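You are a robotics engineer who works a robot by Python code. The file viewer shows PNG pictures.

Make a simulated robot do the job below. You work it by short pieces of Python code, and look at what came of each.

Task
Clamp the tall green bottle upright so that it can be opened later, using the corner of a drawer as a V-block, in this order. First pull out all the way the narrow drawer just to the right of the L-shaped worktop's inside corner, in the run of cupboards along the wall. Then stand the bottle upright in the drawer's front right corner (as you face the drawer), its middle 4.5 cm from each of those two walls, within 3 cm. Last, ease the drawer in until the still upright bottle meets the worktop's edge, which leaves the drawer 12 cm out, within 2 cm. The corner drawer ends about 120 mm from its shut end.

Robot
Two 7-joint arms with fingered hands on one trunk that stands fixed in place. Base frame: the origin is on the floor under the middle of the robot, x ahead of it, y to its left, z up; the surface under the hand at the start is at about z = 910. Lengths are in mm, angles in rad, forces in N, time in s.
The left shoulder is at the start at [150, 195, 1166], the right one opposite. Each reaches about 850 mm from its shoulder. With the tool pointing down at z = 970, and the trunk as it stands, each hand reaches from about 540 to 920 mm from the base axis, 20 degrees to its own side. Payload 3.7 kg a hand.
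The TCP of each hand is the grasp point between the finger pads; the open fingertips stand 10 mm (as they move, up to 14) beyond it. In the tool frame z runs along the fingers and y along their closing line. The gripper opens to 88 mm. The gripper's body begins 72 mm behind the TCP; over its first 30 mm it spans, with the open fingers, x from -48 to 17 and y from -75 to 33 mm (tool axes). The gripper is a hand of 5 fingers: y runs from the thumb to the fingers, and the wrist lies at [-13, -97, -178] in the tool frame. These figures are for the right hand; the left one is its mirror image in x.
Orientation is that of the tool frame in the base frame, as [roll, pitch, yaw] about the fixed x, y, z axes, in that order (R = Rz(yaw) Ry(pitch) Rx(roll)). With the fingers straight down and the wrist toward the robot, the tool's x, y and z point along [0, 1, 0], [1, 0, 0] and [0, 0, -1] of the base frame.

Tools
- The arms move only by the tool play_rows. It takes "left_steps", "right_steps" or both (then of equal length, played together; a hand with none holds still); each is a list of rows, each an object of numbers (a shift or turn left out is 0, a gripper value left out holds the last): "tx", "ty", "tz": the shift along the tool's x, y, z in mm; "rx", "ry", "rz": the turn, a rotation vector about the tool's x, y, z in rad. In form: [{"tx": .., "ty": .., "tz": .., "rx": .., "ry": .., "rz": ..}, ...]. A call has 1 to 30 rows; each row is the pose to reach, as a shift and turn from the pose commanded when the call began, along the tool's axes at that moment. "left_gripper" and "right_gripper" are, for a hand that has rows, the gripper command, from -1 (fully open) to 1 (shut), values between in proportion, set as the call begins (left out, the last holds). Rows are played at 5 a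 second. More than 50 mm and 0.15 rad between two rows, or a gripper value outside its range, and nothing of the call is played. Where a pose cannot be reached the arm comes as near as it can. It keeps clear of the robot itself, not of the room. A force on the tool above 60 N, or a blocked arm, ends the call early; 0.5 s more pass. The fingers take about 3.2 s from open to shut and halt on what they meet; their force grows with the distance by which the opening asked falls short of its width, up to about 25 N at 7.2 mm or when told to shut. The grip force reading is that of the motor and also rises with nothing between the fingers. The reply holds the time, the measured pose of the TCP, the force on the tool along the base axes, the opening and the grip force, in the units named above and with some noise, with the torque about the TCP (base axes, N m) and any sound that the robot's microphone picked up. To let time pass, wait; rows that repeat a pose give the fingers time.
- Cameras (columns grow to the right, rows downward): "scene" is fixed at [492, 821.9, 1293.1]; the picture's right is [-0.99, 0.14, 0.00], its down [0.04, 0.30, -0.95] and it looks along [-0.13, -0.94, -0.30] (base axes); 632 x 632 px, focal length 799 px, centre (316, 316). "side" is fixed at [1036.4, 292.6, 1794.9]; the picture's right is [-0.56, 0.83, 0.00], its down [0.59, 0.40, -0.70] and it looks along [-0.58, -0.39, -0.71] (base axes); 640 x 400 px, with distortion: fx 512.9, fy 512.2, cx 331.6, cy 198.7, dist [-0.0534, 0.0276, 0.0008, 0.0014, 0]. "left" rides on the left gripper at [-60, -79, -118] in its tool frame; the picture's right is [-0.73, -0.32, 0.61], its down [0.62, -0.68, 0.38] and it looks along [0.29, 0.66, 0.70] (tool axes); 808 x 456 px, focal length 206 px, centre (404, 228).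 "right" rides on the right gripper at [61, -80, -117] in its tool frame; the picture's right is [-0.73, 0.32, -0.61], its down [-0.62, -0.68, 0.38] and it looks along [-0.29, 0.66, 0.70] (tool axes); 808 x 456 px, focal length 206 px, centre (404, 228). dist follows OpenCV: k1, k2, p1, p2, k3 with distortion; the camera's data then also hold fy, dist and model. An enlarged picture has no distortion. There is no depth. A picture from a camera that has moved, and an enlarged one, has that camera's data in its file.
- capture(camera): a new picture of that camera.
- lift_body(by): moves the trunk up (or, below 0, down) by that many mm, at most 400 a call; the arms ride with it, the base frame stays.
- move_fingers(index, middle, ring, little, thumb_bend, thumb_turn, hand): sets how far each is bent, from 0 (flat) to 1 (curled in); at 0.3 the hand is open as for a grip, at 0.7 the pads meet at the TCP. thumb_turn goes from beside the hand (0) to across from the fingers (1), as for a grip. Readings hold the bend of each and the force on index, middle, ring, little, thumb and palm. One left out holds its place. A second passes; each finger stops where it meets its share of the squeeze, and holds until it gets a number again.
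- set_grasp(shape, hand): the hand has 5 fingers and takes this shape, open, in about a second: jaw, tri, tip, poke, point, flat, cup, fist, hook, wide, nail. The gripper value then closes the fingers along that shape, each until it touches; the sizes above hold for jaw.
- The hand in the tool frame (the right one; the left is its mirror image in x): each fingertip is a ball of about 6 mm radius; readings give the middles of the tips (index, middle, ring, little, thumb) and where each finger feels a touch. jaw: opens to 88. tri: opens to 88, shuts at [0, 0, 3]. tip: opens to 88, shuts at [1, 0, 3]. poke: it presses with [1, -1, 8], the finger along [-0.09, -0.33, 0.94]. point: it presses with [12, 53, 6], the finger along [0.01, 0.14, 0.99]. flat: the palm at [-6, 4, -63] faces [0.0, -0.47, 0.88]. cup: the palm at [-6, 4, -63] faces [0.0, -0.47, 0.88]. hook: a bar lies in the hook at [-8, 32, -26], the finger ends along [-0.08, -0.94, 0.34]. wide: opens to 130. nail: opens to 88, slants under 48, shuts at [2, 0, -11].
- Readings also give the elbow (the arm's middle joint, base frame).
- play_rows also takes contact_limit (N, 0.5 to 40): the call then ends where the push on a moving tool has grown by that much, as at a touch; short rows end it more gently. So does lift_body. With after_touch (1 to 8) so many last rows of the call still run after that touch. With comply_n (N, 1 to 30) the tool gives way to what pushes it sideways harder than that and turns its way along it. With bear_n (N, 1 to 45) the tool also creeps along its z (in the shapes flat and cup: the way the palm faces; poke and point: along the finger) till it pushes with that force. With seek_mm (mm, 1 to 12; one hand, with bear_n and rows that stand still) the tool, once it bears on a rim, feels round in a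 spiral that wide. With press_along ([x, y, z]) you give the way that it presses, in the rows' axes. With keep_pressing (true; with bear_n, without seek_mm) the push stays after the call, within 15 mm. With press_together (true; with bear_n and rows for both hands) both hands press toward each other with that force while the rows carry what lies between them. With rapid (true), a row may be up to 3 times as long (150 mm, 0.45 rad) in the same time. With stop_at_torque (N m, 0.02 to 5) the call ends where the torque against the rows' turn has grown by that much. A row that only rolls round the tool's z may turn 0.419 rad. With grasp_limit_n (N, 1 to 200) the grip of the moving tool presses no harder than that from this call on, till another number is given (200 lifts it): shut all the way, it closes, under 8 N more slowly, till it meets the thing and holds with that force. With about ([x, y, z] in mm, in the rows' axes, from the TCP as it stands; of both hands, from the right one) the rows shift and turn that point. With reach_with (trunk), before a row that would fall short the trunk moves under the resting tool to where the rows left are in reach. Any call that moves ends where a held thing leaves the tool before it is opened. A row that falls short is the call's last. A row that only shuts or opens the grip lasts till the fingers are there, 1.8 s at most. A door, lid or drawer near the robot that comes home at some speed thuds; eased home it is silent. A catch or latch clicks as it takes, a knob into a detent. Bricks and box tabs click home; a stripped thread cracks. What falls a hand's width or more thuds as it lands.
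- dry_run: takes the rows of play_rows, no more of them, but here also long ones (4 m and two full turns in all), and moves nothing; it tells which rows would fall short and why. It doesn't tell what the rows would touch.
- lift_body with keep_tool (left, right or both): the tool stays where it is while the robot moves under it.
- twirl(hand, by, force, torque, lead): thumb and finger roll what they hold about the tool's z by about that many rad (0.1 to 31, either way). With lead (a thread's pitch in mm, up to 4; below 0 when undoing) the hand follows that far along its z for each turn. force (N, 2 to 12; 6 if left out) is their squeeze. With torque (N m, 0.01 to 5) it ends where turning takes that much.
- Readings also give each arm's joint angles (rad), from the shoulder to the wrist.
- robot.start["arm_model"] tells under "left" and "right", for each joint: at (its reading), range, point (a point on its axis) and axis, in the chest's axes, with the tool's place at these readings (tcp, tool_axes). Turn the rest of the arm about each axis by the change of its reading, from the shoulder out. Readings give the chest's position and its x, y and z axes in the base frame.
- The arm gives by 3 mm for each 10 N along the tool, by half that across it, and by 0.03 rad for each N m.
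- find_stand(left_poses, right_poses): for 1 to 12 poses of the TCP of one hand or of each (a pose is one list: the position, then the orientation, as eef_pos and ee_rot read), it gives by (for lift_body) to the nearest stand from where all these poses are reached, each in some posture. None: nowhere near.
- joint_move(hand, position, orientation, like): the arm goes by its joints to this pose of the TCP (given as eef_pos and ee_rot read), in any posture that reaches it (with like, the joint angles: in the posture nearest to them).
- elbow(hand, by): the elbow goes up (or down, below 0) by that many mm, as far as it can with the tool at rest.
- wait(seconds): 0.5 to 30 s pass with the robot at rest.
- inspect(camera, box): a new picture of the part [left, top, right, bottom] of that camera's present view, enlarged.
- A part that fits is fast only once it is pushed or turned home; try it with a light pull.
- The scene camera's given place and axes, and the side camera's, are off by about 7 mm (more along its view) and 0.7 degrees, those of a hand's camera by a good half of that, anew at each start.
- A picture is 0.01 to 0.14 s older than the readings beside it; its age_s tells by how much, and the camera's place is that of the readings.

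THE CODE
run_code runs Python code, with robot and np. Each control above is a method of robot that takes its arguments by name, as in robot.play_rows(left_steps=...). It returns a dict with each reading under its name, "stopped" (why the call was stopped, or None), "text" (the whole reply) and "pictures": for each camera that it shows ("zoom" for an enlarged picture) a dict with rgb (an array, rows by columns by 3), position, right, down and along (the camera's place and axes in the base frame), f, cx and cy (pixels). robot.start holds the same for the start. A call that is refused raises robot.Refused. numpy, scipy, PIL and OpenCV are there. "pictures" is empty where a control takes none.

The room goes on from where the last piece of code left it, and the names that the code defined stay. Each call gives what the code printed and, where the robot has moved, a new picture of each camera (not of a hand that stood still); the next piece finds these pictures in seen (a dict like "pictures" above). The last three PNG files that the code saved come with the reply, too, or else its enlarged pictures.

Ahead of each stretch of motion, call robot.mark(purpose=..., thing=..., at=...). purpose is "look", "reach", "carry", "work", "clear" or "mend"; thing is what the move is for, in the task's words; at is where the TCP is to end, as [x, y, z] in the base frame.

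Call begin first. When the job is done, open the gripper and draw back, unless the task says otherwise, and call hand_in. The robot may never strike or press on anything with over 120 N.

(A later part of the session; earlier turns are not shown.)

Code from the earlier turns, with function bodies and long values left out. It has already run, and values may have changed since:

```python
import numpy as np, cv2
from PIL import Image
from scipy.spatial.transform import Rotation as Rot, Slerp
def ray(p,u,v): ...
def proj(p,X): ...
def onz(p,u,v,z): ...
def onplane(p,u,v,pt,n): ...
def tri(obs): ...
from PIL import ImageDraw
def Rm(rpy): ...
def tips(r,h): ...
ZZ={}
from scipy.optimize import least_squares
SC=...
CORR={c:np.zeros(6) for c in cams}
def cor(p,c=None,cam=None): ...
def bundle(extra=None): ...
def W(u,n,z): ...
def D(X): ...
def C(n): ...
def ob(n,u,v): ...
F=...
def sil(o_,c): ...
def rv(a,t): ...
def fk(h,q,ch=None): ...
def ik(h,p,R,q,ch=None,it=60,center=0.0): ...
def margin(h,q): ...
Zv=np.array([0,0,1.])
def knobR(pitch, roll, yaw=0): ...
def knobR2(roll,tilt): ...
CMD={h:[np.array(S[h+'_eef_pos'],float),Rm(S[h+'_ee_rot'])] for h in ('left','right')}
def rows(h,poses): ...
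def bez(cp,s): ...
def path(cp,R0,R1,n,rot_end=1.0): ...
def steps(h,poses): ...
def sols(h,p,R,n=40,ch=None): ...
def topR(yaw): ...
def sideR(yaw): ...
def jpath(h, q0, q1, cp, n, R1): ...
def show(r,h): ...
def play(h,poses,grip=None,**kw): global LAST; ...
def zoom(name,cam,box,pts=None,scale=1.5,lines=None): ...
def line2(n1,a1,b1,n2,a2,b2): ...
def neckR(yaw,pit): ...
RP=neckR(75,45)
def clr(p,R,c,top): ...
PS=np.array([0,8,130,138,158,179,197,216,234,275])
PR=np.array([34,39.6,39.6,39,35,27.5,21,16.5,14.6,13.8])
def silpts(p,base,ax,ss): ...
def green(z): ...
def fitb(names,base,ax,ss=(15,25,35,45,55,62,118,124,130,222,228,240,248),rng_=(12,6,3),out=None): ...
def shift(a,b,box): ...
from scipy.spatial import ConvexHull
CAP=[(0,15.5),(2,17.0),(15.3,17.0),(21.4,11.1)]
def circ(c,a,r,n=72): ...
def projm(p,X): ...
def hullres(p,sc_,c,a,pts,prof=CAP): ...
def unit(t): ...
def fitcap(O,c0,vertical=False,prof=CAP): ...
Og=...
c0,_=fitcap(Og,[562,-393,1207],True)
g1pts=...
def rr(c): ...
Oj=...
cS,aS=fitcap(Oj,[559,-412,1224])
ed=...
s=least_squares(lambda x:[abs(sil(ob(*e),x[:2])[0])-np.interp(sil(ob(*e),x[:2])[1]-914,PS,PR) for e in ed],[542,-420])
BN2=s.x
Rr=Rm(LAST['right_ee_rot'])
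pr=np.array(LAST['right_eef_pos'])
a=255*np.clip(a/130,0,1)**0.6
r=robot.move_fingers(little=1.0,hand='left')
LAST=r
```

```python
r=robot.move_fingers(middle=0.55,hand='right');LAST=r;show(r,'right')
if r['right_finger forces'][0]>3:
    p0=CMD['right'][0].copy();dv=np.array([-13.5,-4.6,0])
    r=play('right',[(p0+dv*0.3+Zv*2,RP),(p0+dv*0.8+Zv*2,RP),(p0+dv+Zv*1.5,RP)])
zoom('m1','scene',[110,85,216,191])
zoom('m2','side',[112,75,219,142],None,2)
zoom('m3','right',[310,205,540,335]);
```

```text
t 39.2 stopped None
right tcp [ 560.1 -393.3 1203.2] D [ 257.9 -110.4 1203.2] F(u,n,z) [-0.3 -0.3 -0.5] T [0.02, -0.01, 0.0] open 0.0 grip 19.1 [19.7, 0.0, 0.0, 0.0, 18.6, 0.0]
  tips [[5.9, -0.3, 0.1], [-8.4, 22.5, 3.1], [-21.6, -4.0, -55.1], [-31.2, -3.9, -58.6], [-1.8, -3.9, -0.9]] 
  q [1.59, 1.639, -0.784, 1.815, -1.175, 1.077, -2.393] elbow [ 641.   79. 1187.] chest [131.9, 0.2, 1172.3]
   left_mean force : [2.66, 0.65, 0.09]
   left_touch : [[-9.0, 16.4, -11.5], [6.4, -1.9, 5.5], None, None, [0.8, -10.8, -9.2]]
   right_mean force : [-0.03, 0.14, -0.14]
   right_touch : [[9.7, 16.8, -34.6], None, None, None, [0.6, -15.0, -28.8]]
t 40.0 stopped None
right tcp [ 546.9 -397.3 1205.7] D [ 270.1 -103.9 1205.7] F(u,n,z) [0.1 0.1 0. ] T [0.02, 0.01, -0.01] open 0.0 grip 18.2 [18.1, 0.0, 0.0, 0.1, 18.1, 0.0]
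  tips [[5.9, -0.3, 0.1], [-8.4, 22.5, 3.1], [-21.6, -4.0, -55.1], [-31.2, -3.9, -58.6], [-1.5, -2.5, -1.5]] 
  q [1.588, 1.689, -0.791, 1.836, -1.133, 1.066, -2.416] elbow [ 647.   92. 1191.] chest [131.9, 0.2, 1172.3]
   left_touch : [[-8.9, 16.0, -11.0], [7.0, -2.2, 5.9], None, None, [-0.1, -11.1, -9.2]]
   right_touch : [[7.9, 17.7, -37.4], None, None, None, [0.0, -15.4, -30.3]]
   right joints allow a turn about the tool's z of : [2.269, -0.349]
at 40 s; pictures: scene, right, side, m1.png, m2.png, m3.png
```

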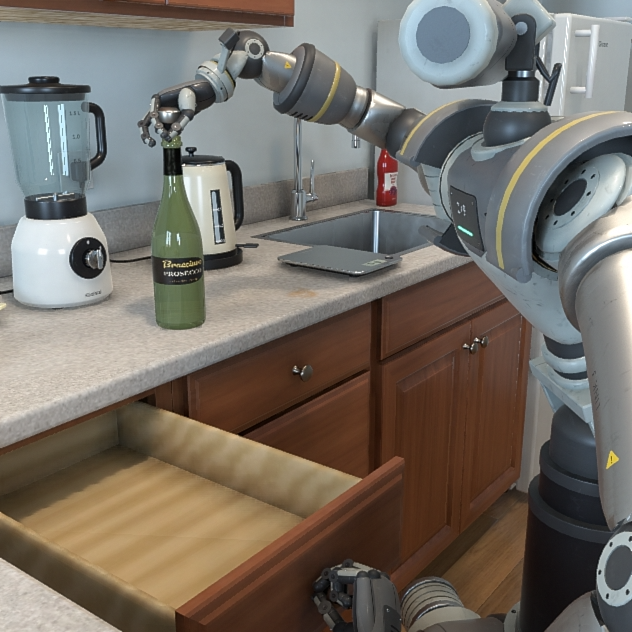

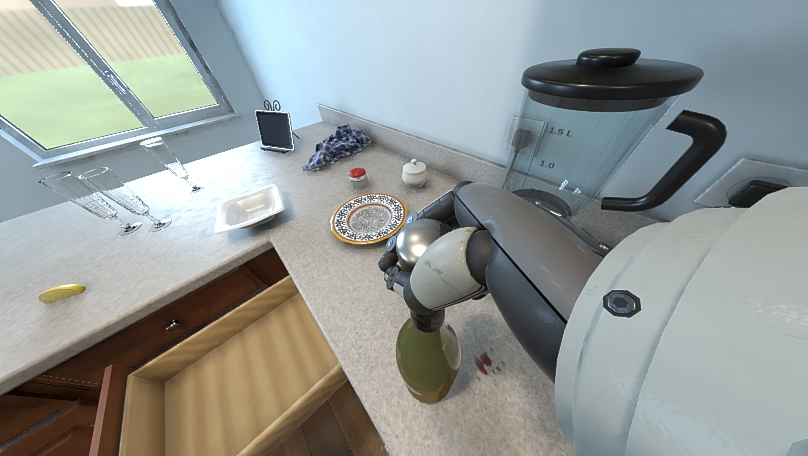

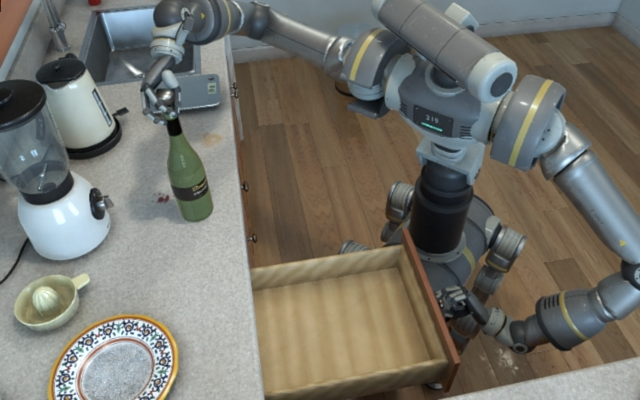

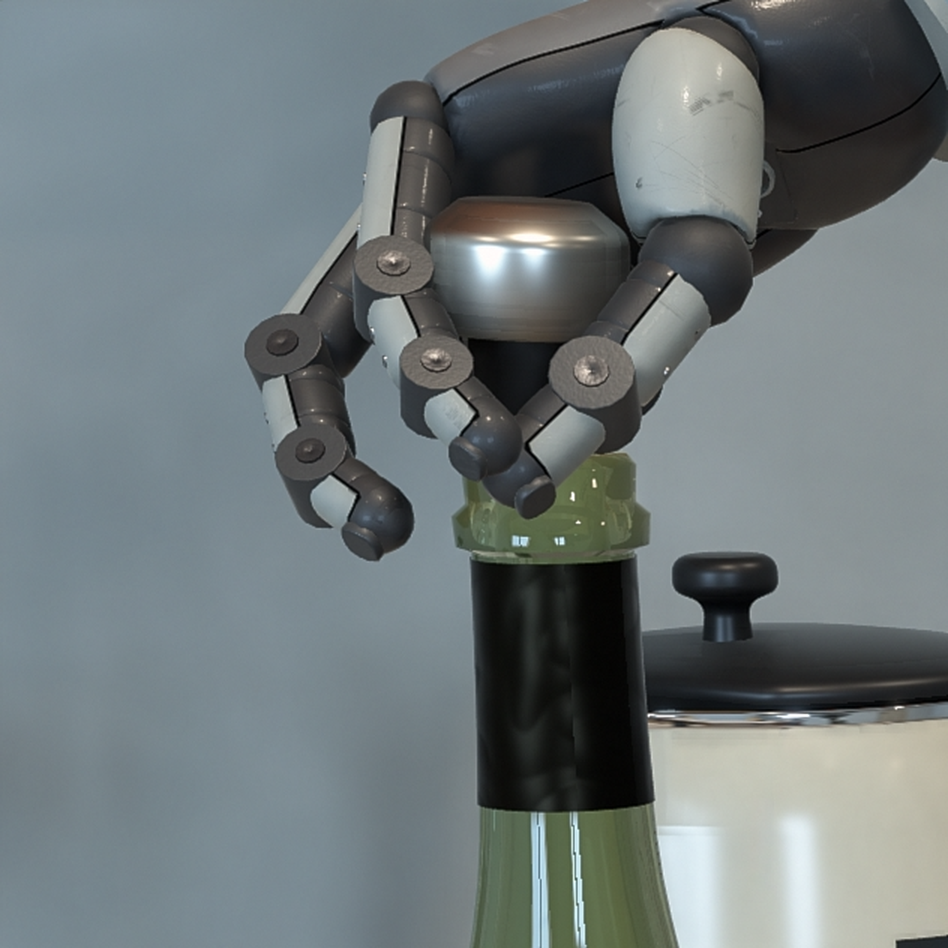

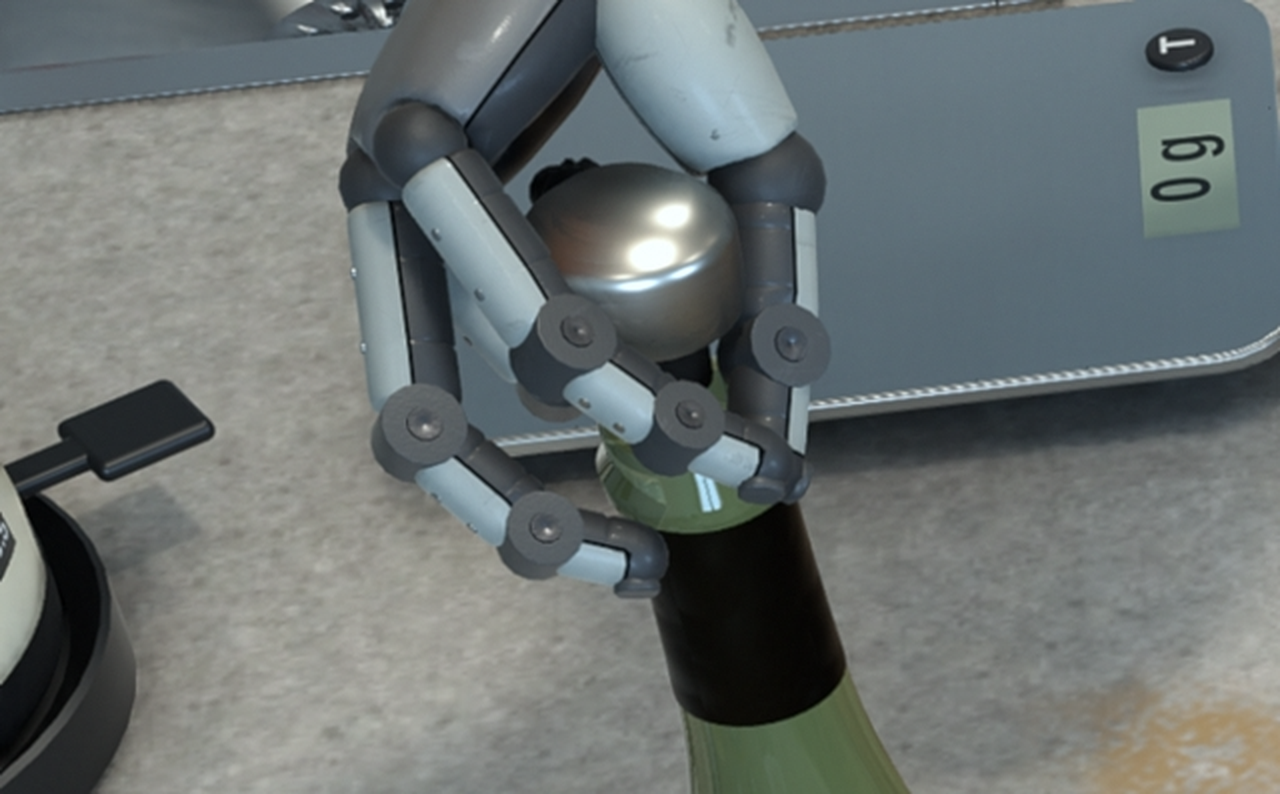

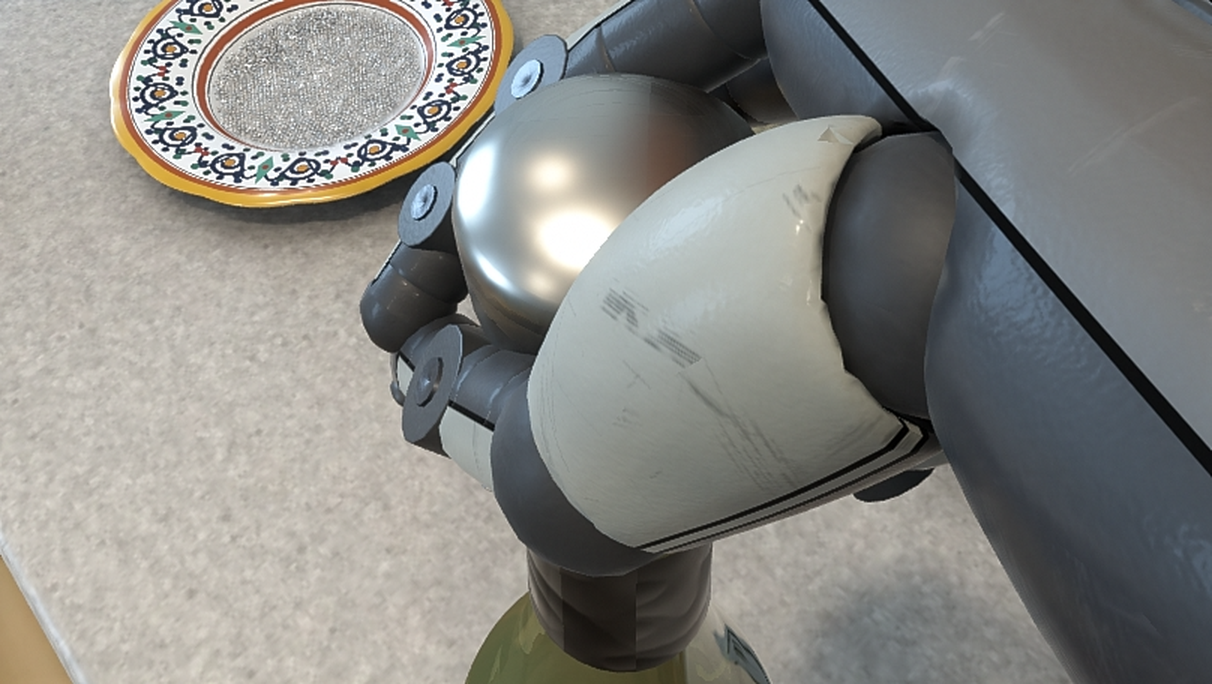

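```python
Om={'m1':[(431,226),(444,210),(460,198),(520,197),(585,203),(607,218),(629,240),(629,262),(475,339),(515,342),(555,342)],
    'm2':[(533,206),(560,181),(600,166),(645,163),(690,175),(722,200),(739,240),(744,285),(737,320),(712,345),(680,359),(650,363)],
    'm3':[(451,215),(457,165),(490,115),(540,86),(610,73),(680,83),(730,108),(458,260),(470,305),(490,336)]}
cS,aS=fitcap(Om,[543,-420,1227])
fitcap({k:Om[k] for k in('m1','m2')},[543,-420,1227])
ed=[('m1',471,575),('m1',638,575),('m1',478,795),('m1',653,795),('m2',652,600),('m2',802,510),('m2',674,685),('m2',843,655),('m3',529,575),('m3',711,570)]
s=least_squares(lambda x:[abs(sil(ob(*e),x[:2])[0])-np.interp(sil(ob(*e),x[:2])[1]-914,PS,PR) for e in ed],[542,-420]);print('neck',s.x,s.fun);BN2=s.x
print('plug end',cS-15*aS)
print('plug edges rel. neck axis',sil(ob('m1',468,346),BN2),sil(ob('m2',711,352),BN2),sil(ob('m2',712,378),BN2))
def overlay(name,c,a,box,k,out,extra=()):
    z=ZZ[name];im=255*(z['rgb']/255.)**0.55;im=Image.fromarray(im.astype(np.uint8)).crop(box);im=im.resize((im.width*k,im.height*k),Image.BICUBIC);d=ImageDraw.Draw(im)
    for cc,aa_,r,col in [(c+a*s,a,r,'red') for s,r in CAP+[(0,9.6),(-15,9.0)]]+list(extra):
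        for u,v in (projm(C(name),circ(cc,aa_,r,60))-box[:2])*k: d.ellipse([u-1,v-1,u+1,v+1],fill=col)
    im.save(out)
ex=[(np.r_[BN2,1207.6],Zv,9.6,'blue')]
overlay('m1',cS,aS,(250,110,470,390),4,'k1.png',ex);overlay('m2',cS,aS,(250,70,420,280),5,'k2.png',ex)
```

```text
cap [ 544.004 -422.321 1227.258] tilt deg x,y [-5.473  3.262] rms 0.45
cap [ 543.441 -422.275 1227.051] tilt deg x,y [-3.661  2.905] rms 0.36
neck [ 541.093 -421.577] [ 0.279 -0.252  0.552 -0.379 -0.576  0.576 -0.433  0.288 -0.875  0.268]
plug end [ 545.428 -423.169 1212.35 ]
plug edges rel. neck axis (np.float64(-12.39612500912363), np.float64(1224.9553833947148)) (np.float64(6.9124910745820785), np.float64(1216.1210774982849)) (np.float64(5.942528520195424), np.float64(1211.091277127276))
at 40 s; pictures: k1.png, k2.png
```

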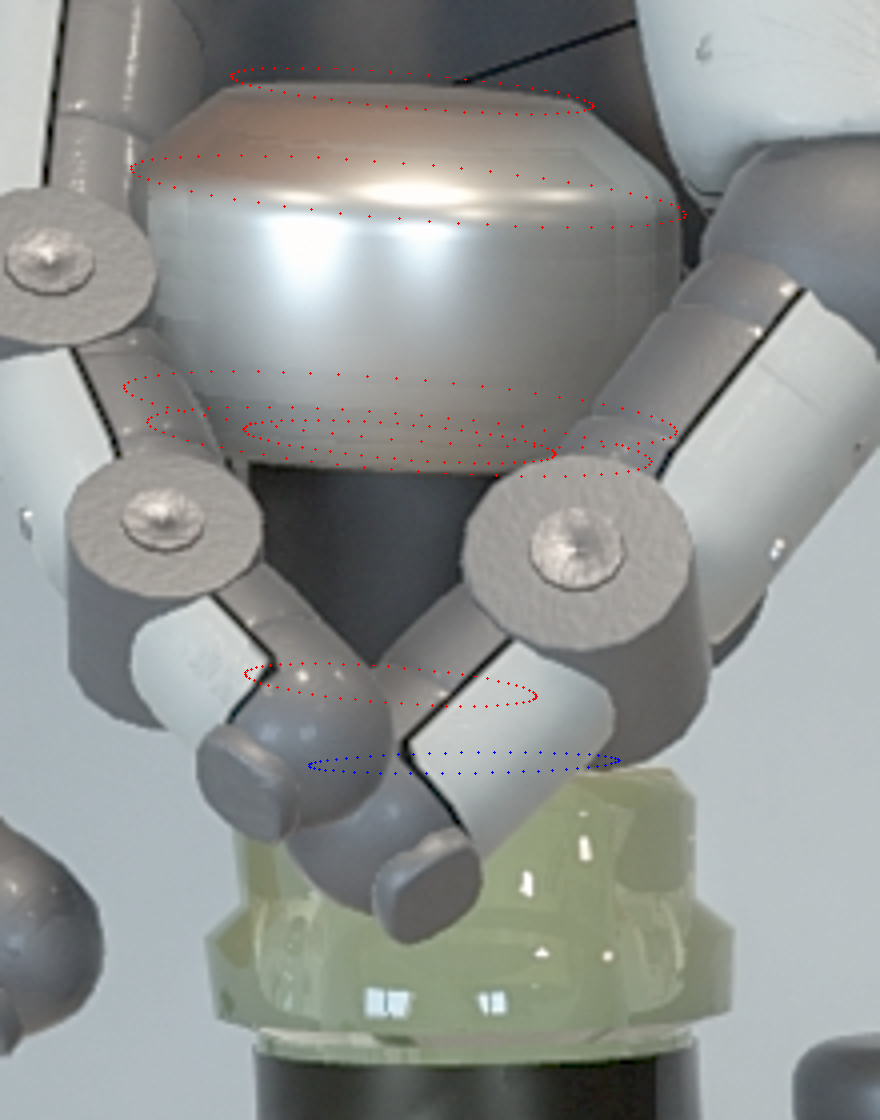

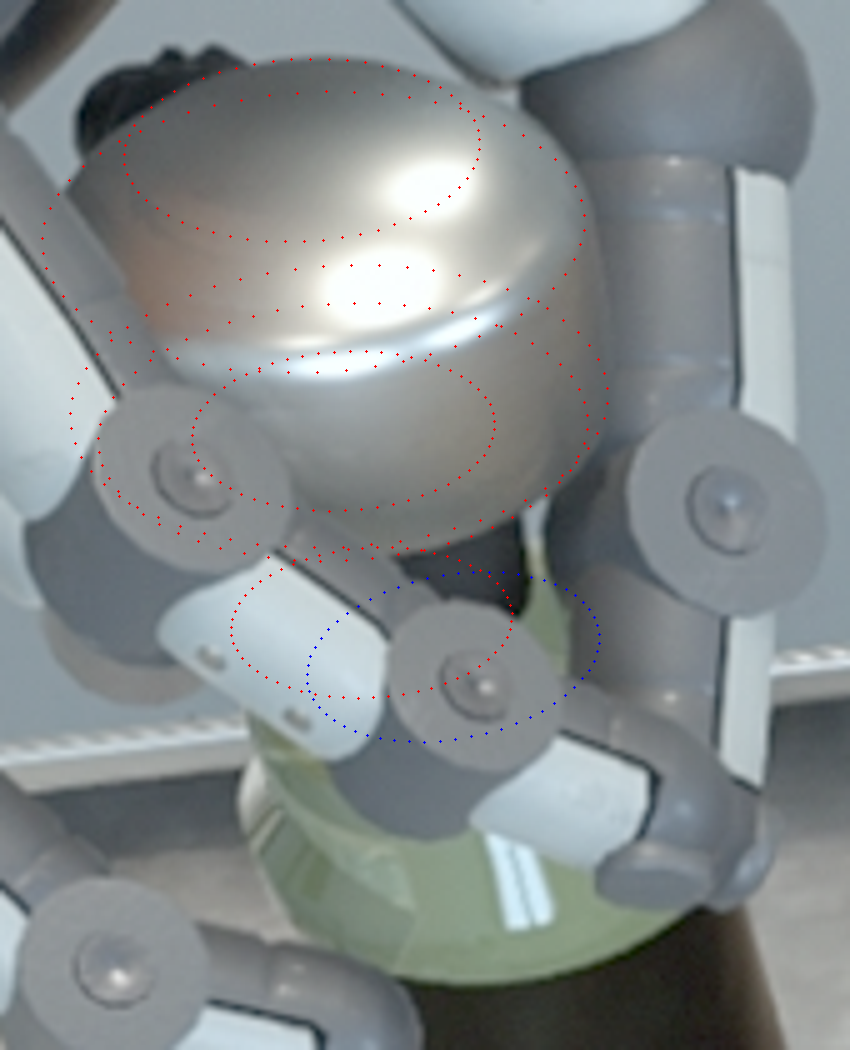

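```python
aT=unit(np.radians([-3.8,2.8]));pe=np.array([544.5,-422.8,1212.2])
dR=Rot.from_rotvec(np.cross(aT,Zv)).as_matrix()
p0,R0=CMD['right'];R1=dR@R0;p1=pe+dR@(p0-pe)+np.array([-3.3,1.7,0])
sl=Slerp([0,1],Rot.from_matrix([R0,R1]))
pp=[(p0+(p1-p0)*.6,sl(.6).as_matrix()),(p1-Zv*1,R1)]+[(p1-Zv*d,R1) for d in np.arange(2.5,15,1.5)]
r=play('right',pp,contact_limit=2.5)
zoom('n1','scene',[110,85,216,191])
zoom('n2','side',[112,75,219,142],None,2)
zoom('n3','right',[310,205,540,335]);
```

```text
t 41.1 stopped stopped in row 3 (right hand): the force on the tool changed by as much as was asked; the commanded pose now lies on the row's line, as far along as the tool got
right tcp [ 542.1 -395.8 1208.9] D [ 272.4  -99.4 1208.9] F(u,n,z) [ 0.5 -0.4 -0.6] T [0.0, 0.0, -0.01] open 0.0 grip 18.7 [18.1, 0.0, 0.3, 0.1, 17.9, 0.0]
  tips [[5.9, -0.3, 0.1], [-8.4, 22.5, 3.1], [-21.6, -4.0, -55.1], [-31.2, -3.9, -58.6], [-1.5, -2.5, -1.5]] 
  q [1.588, 1.662, -0.763, 1.806, -1.119, 1.148, -2.372] elbow [ 649.   88. 1191.] chest [131.6, 0.2, 1172.4]
   left_touch : [[-9.2, 15.9, -10.8], [7.7, -1.8, 4.7], None, None, [-0.2, -10.7, -9.2]]
   right_touch : [[7.9, 16.6, -38.3], None, [-25.7, 11.6, -24.5], None, [-0.5, -14.5, -30.8]]
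   right joints allow a turn about the tool's z of : [1.222, -0.349]
   stopped in row 3 (right hand) : the force on the tool changed by as much as was asked; the commanded pose now lies on the row's line, as far along as the tool got
at 41 s; pictures: scene, right, side, n1.png, n2.png, n3.png
```

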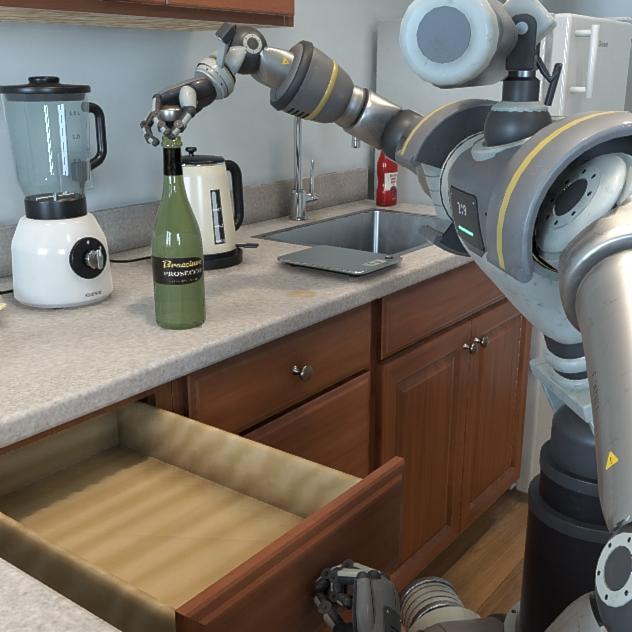

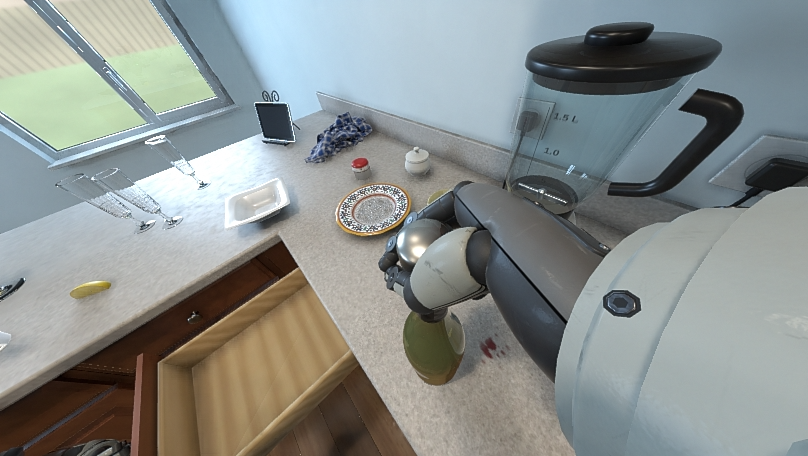

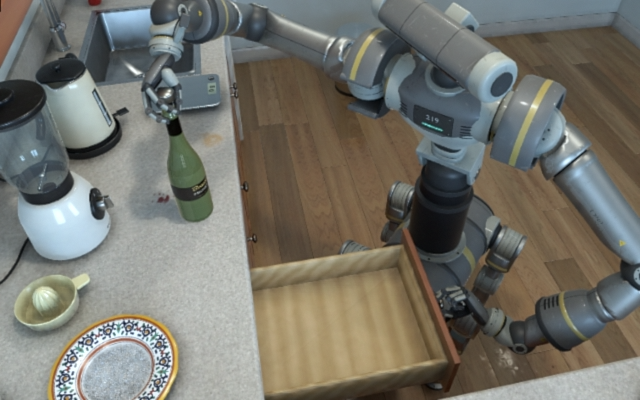

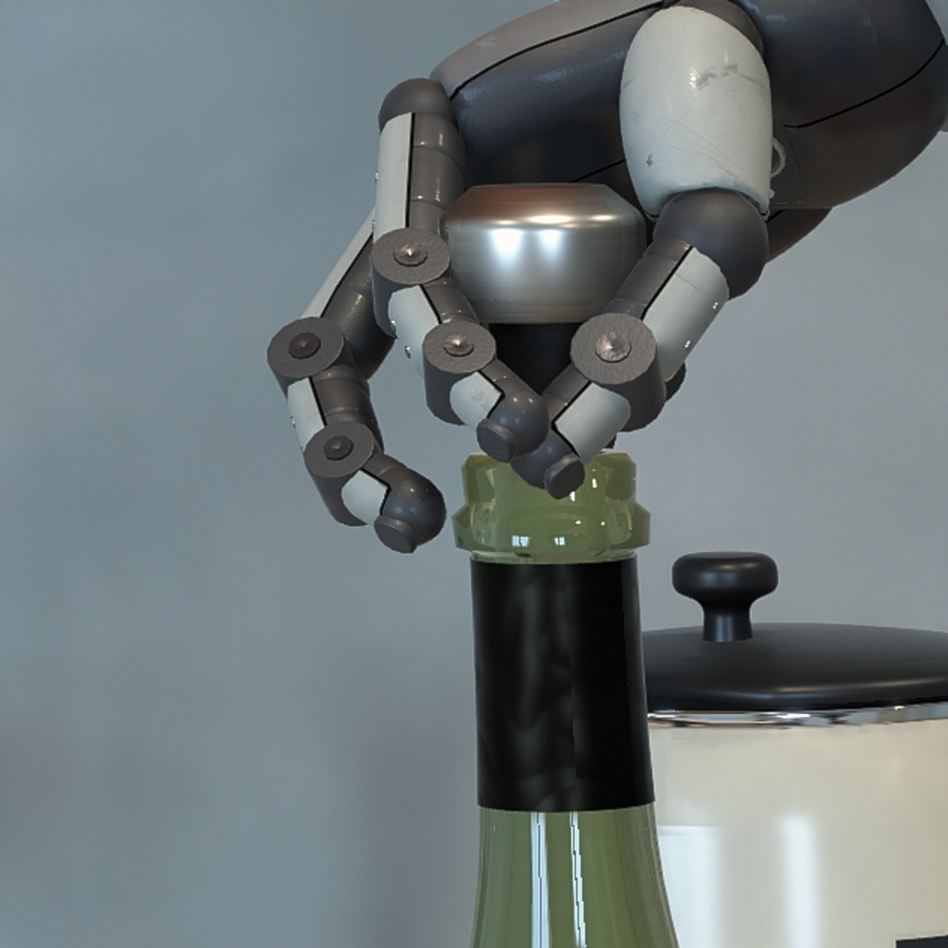

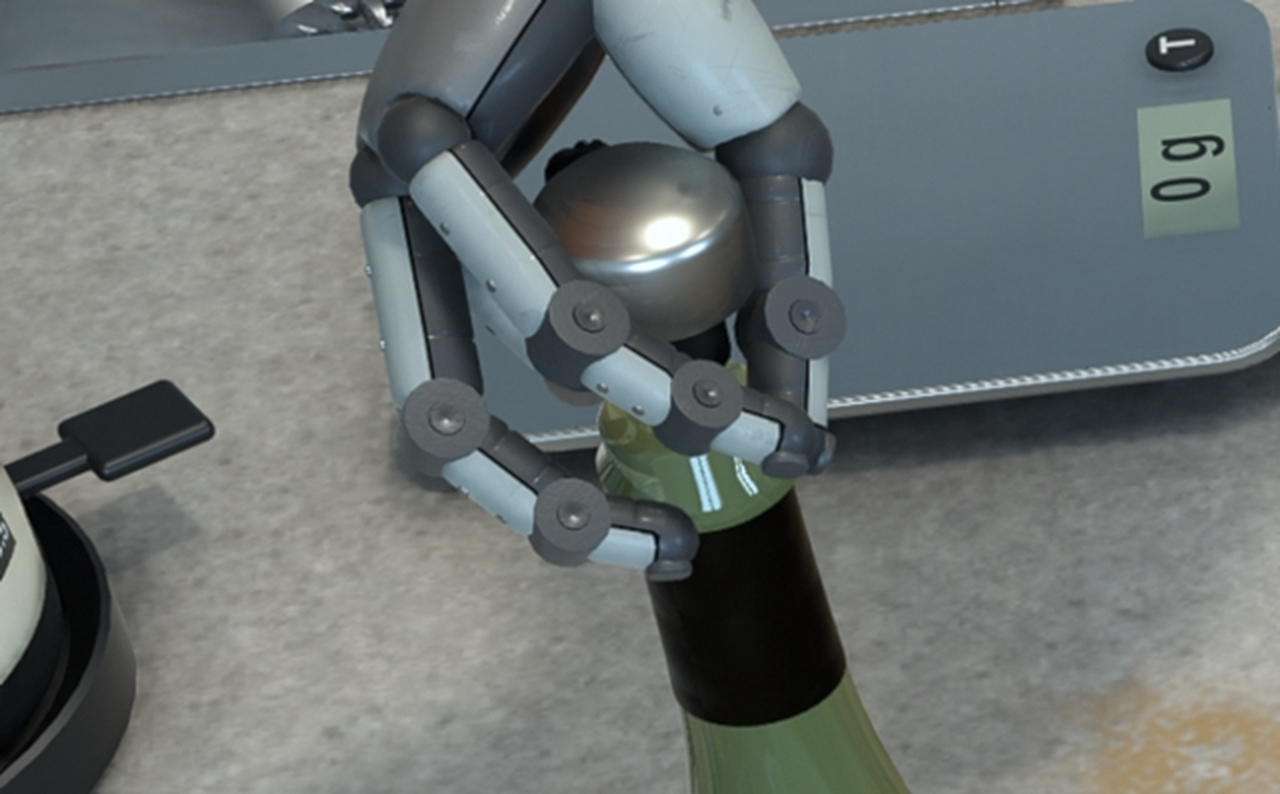

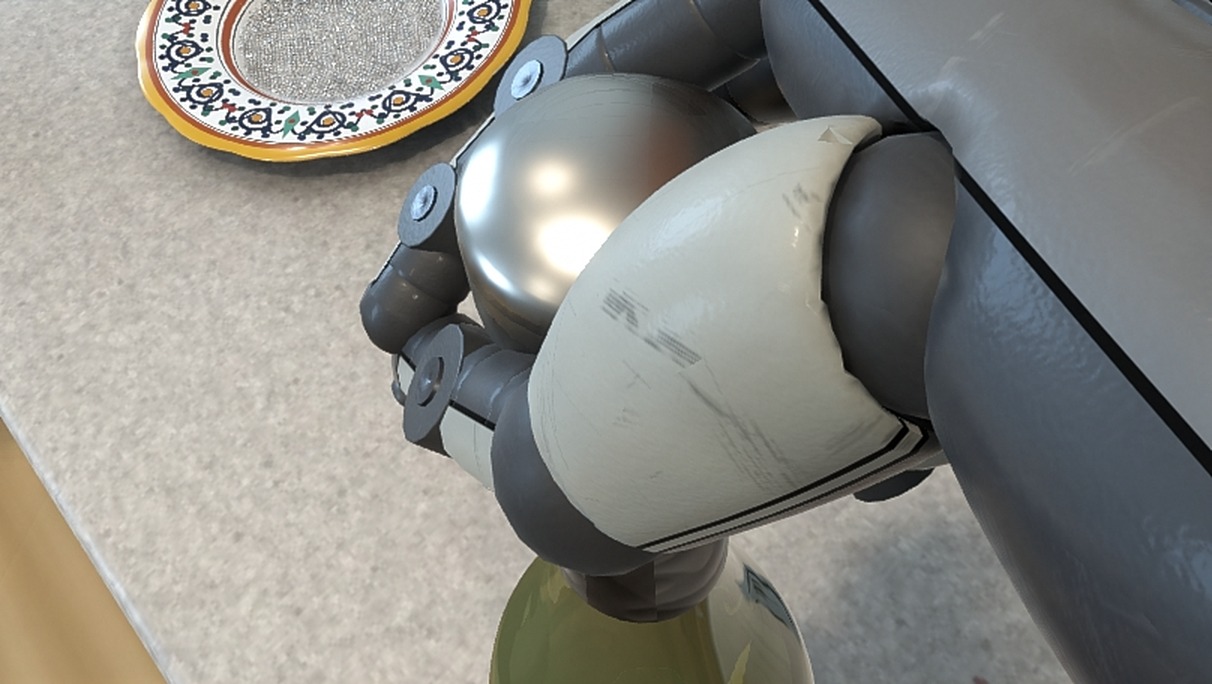

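```python
CMD['right']=[np.r_[p1[:2],LAST['right_eef_pos'][2]-2.8],R1]
print(p1,CMD['right'][0])
p0=CMD['right'][0].copy();pAl=p0.copy()
r=play('right',[(p0+Zv*d,R1) for d in (8,22,30)])
r=robot.move_fingers(ring=0.92,hand='right');LAST=r;show(r,'right')
zoom('o1','scene',[110,65,216,171])
zoom('o3','right',[310,205,540,335]);
```

```text
[ 543.891 -396.451 1203.492] [ 543.891 -396.451 1206.1  ]
t 42.1 stopped None
right tcp [ 543.6 -395.6 1236.9] D [ 271.2 -100.3 1236.9] F(u,n,z) [ 0.1 -0.5 -0.7] T [0.0, 0.0, 0.03] open 0.0 grip 17.8 [18.1, 0.1, 0.1, 0.0, 17.9, 0.0]
  tips [[5.9, -0.3, 0.1], [-8.4, 22.5, 3.1], [-21.6, -4.0, -55.1], [-31.2, -3.9, -58.6], [-1.5, -2.5, -1.5]] 
  q [1.632, 1.583, -0.679, 1.747, -1.162, 1.279, -2.313] elbow [ 627.   71. 1186.] chest [131.5, 0.2, 1172.3]
   left_touch : [[-9.2, 15.8, -11.2], [6.6, -1.9, 4.6], None, None, [-0.2, -11.1, -8.9]]
   right_touch : [[8.0, 16.6, -38.2], None, None, None, [0.7, -15.4, -29.3]]
   right joints allow a turn about the tool's z of : [1.047, -0.349]
t 43.4 stopped None
right tcp [ 543.4 -395.7 1236.8] D [ 271.4 -100.2 1236.8] F(u,n,z) [-0.4  0.6 -0.3] T [0.03, -0.01, 0.03] open 0.0 grip 9.3 [8.6, 0.0, 3.4, 0.1, 7.8, 0.0]
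  tips [[4.9, -4.1, -1.6], [-8.4, 22.5, 3.1], [-21.2, -12.0, -44.2], [-31.2, -3.9, -58.6], [-1.7, 3.7, -2.9]] 
  q [1.63, 1.585, -0.679, 1.747, -1.162, 1.279, -2.313] elbow [ 631.   69. 1184.] chest [131.5, 0.2, 1172.3]
   left_mean force : [0.36, 0.78, 0.09]
   left_touch : [[-9.0, 15.5, -11.0], [7.9, -2.1, 4.6], None, None, [-0.3, -10.3, -8.8]]
   right_mean force : [-0.06, 0.18, -0.36]
   right_touch : [[7.2, 16.3, -39.0], None, [-16.8, -8.8, -40.5], None, [-0.9, -11.6, -33.2]]
at 43 s; pictures: scene, right, side, o1.png, o3.png
```

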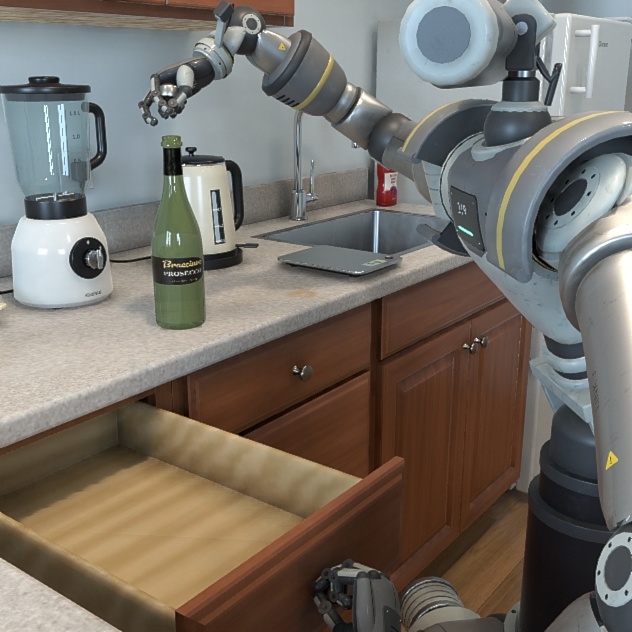

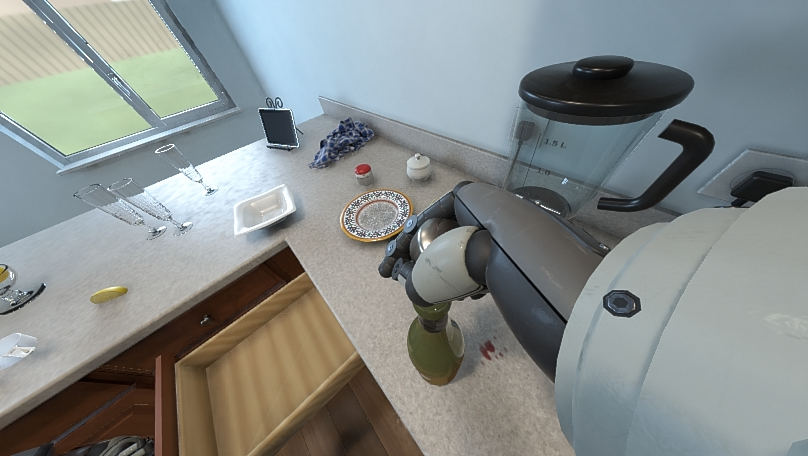

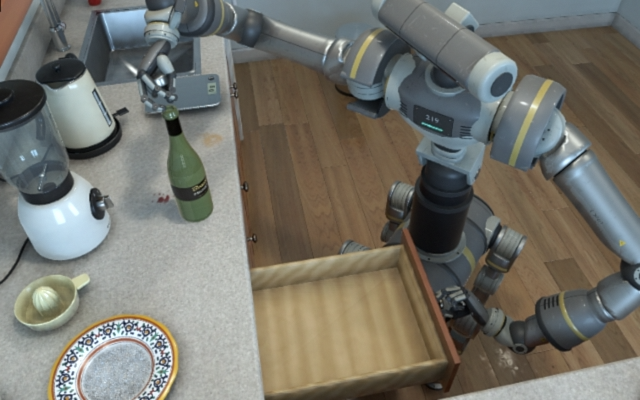

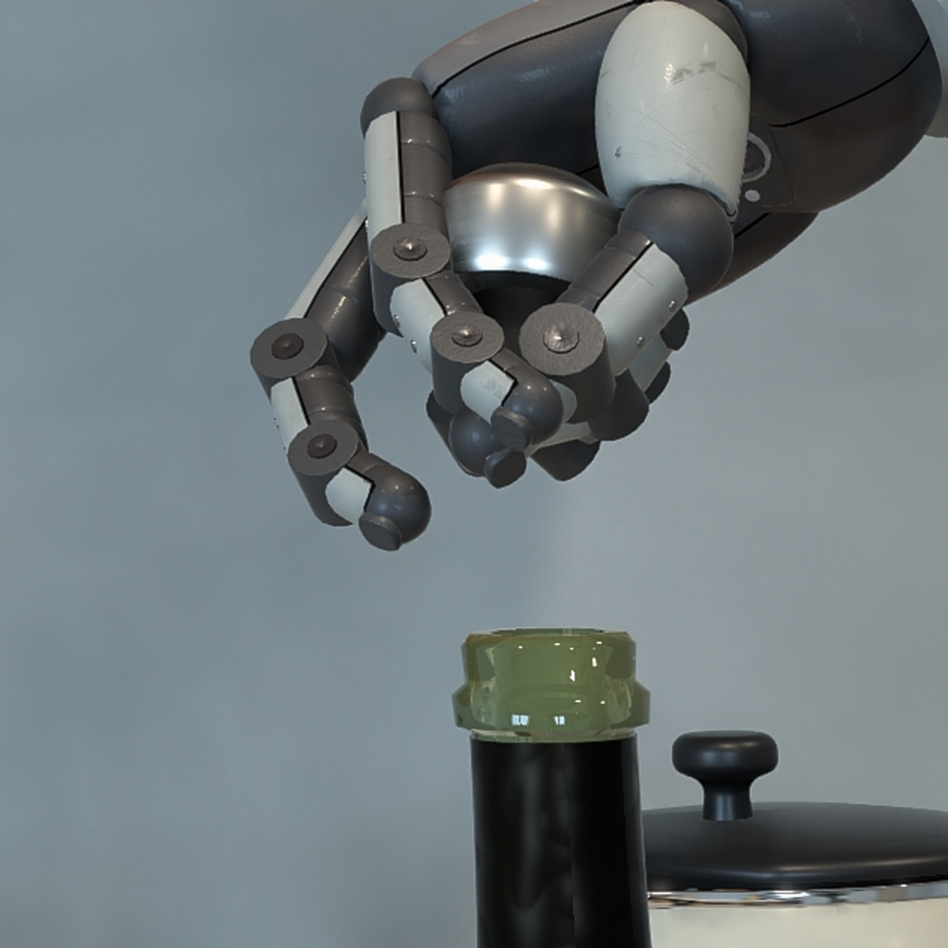

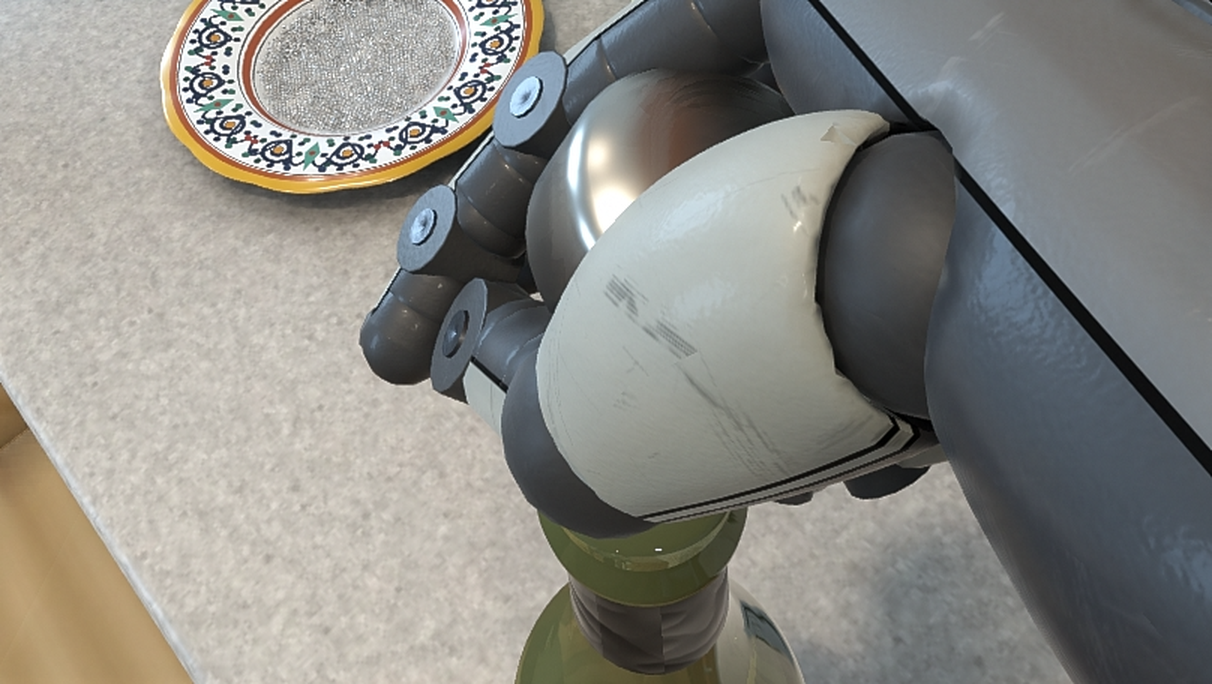

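```python
zoom('o1','scene',[110,65,216,171])
zoom('o2','side',[105,58,212,125],None,2)
zoom('o3','right',[310,205,540,335]);print(LAST['right_bend'])
```

```text
[0.75, 0.55, 0.94, 1.0, 0.72, 1.0]
at 43 s; pictures: o1.png, o2.png, o3.png
```

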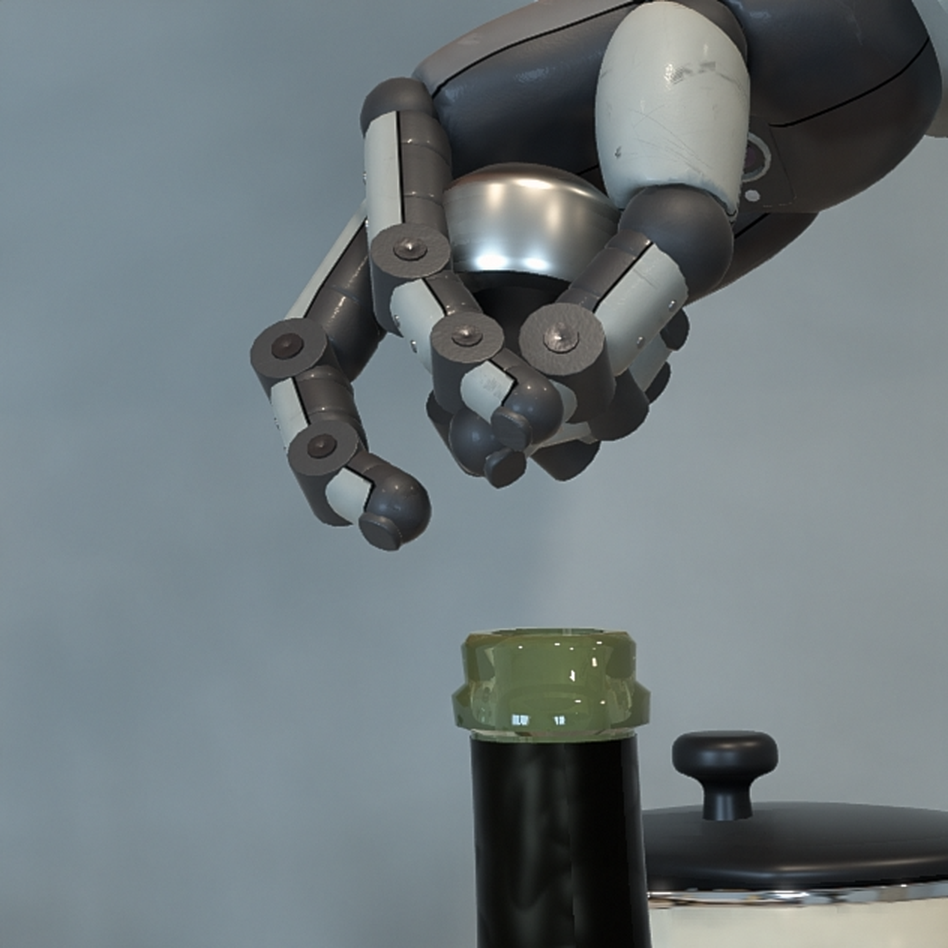

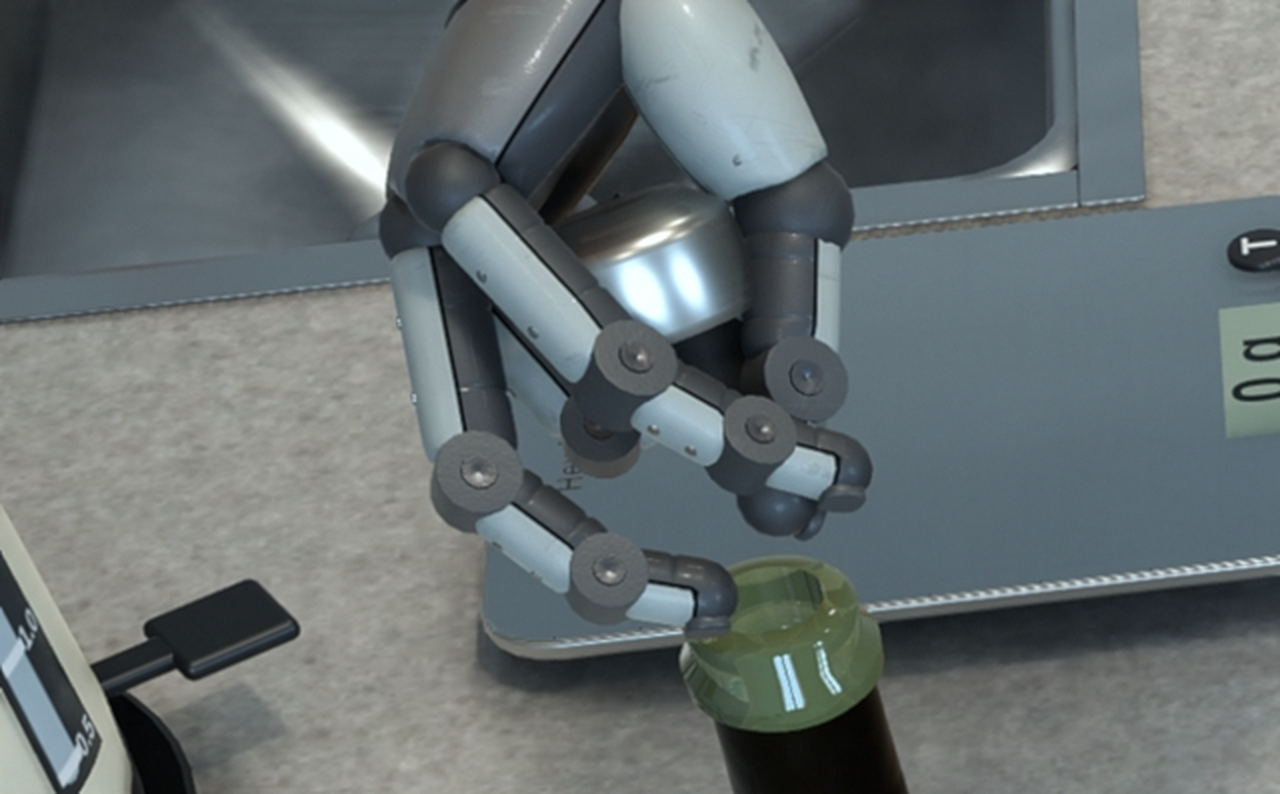

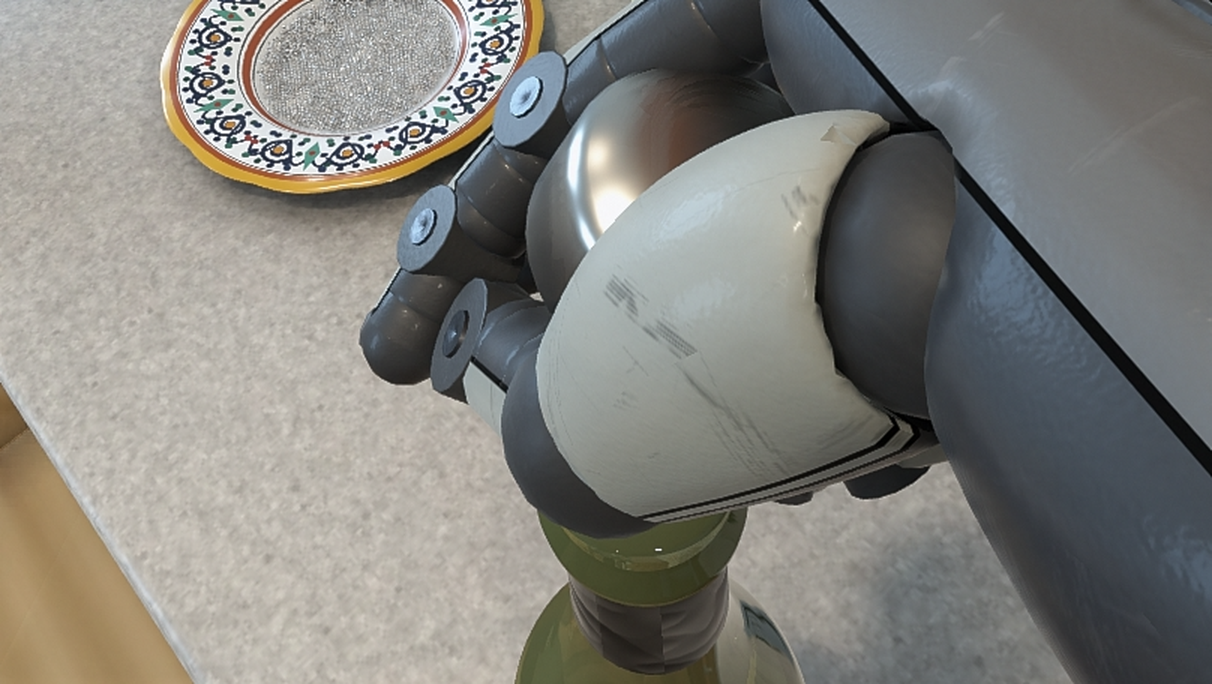

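```python
Oo={'o1':[(447,184),(475,169),(515,163),(560,170),(600,190)],
    'o2':[(556,223),(610,202),(670,183),(692,186),(728,208),(741,233),(680,342),(710,329),(738,314)],
    'o3':[(527,225),(535,185),(560,145),(590,100),(625,76),(670,69),(730,74),(780,92),(531,268),(542,298)]}
def fitcap(O,c0,vertical=False,prof=CAP,a0=Zv):
    a0=np.array(a0,float)/np.linalg.norm(a0);e1=np.cross(a0,[0.3,0.5,0.81]);e1/=np.linalg.norm(e1);e2=np.cross(a0,e1)
    un=lambda t:(a0+t[0]*e1+t[1]*e2)/np.linalg.norm(a0+t[0]*e1+t[1]*e2)
    f=lambda x:np.concatenate([hullres(C(n),SC[n],x[:3],un(x[3:]),O[n],prof) for n in O]+[x[3:]*(1000 if vertical else 0.5)])
    s=least_squares(f,np.r_[c0,0,0],x_scale=[1,1,1,.05,.05]);print('cap',s.x[:3],'axis',un(s.x[3:]),'rms',s.fun.std().round(2));return s.x[:3],un(s.x[3:])
cS,aS=fitcap(Oo,[543,-424,1261],a0=[-.1,-.4,.9])
Rr=Rm(LAST['right_ee_rot']);pr=np.array(LAST['right_eef_pos']);VO=np.array([1.7,-1.3,1.5])
print('in tool',Rr.T@(cS-VO-pr),Rr.T@aS)
for yaw in (90,110,130):
    Rd=neckR(yaw,75)
    pp=path([CMD['right'][0],W(260,20,1290),W(60,130,1150),W(20,130,950),W(20,130,790)],R1,Rd,20,0.8)
    print(yaw,steps('right',pp),robot.dry_run(right_steps=rows('right',pp))['text'])
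    q=np.array(LAST['right_joint angles'])
    for p,R in pp: q,e=ik('right',p,R,q,it=20,center=0.05)
    print(q,[D(x).round() for x in fk('right',q)[2][[3,5,6]]],D(pp[-1][0]+Rd@[61,-80,-117]))
```

```text
cap [ 543.307 -425.542 1259.914] axis [-0.136 -0.417  0.899] rms 0.64
in tool [ -3.471   3.83  -35.472] [ 0.343 -0.098 -0.934]
90 (np.float64(50.915549736812935), 0.060866361214561446) every row is in reach
right fingertips at the last pose, as now bent (base frame): [[552.0, -50.0, 793.0], [578.0, -62.0, 784.0], [544.0, -86.0, 826.0], [552.0, -100.0, 838.0], [560.0, -57.0, 792.0]]
[ 1.252  0.755 -1.482  2.059 -2.795  1.128 -1.565] [array([ 405.,   27., 1006.]), array([130., 158., 958.]), array([ 98., 142., 916.])] [ 56.091 206.926 918.801]
110 (np.float64(50.915549736812935), 0.0816087584374177) every row is in reach
right fingertips at the last pose, as now bent (base frame): [[551.0, -52.0, 793.0], [580.0, -54.0, 784.0], [556.0, -88.0, 826.0], [568.0, -98.0, 838.0], [561.0, -56.0, 792.0]]
[ 1.199  0.802 -1.37   1.995 -2.548  0.886 -2.071] [array([ 424.,   28., 1004.]), array([132., 119., 958.]), array([ 98., 115., 916.])] [ 80.225 189.943 918.801]
130 (np.float64(50.915549736812935), 0.10895376472808564) every row is in reach
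right fingertips at the last pose, as now bent (base frame): [[550.0, -54.0, 793.0], [578.0, -46.0, 784.0], [567.0, -86.0, 826.0], [582.0, -92.0, 838.0], [561.0, -54.0, 792.0]]
[ 1.293  0.811 -1.427  1.884 -2.126  0.718 -2.64 ] [array([ 417.,   18., 1023.]), array([122.,  81., 958.]), array([ 88.,  89., 916.])] [ 97.095 165.73  918.801]
at 43 s; pictures: scene, side
```

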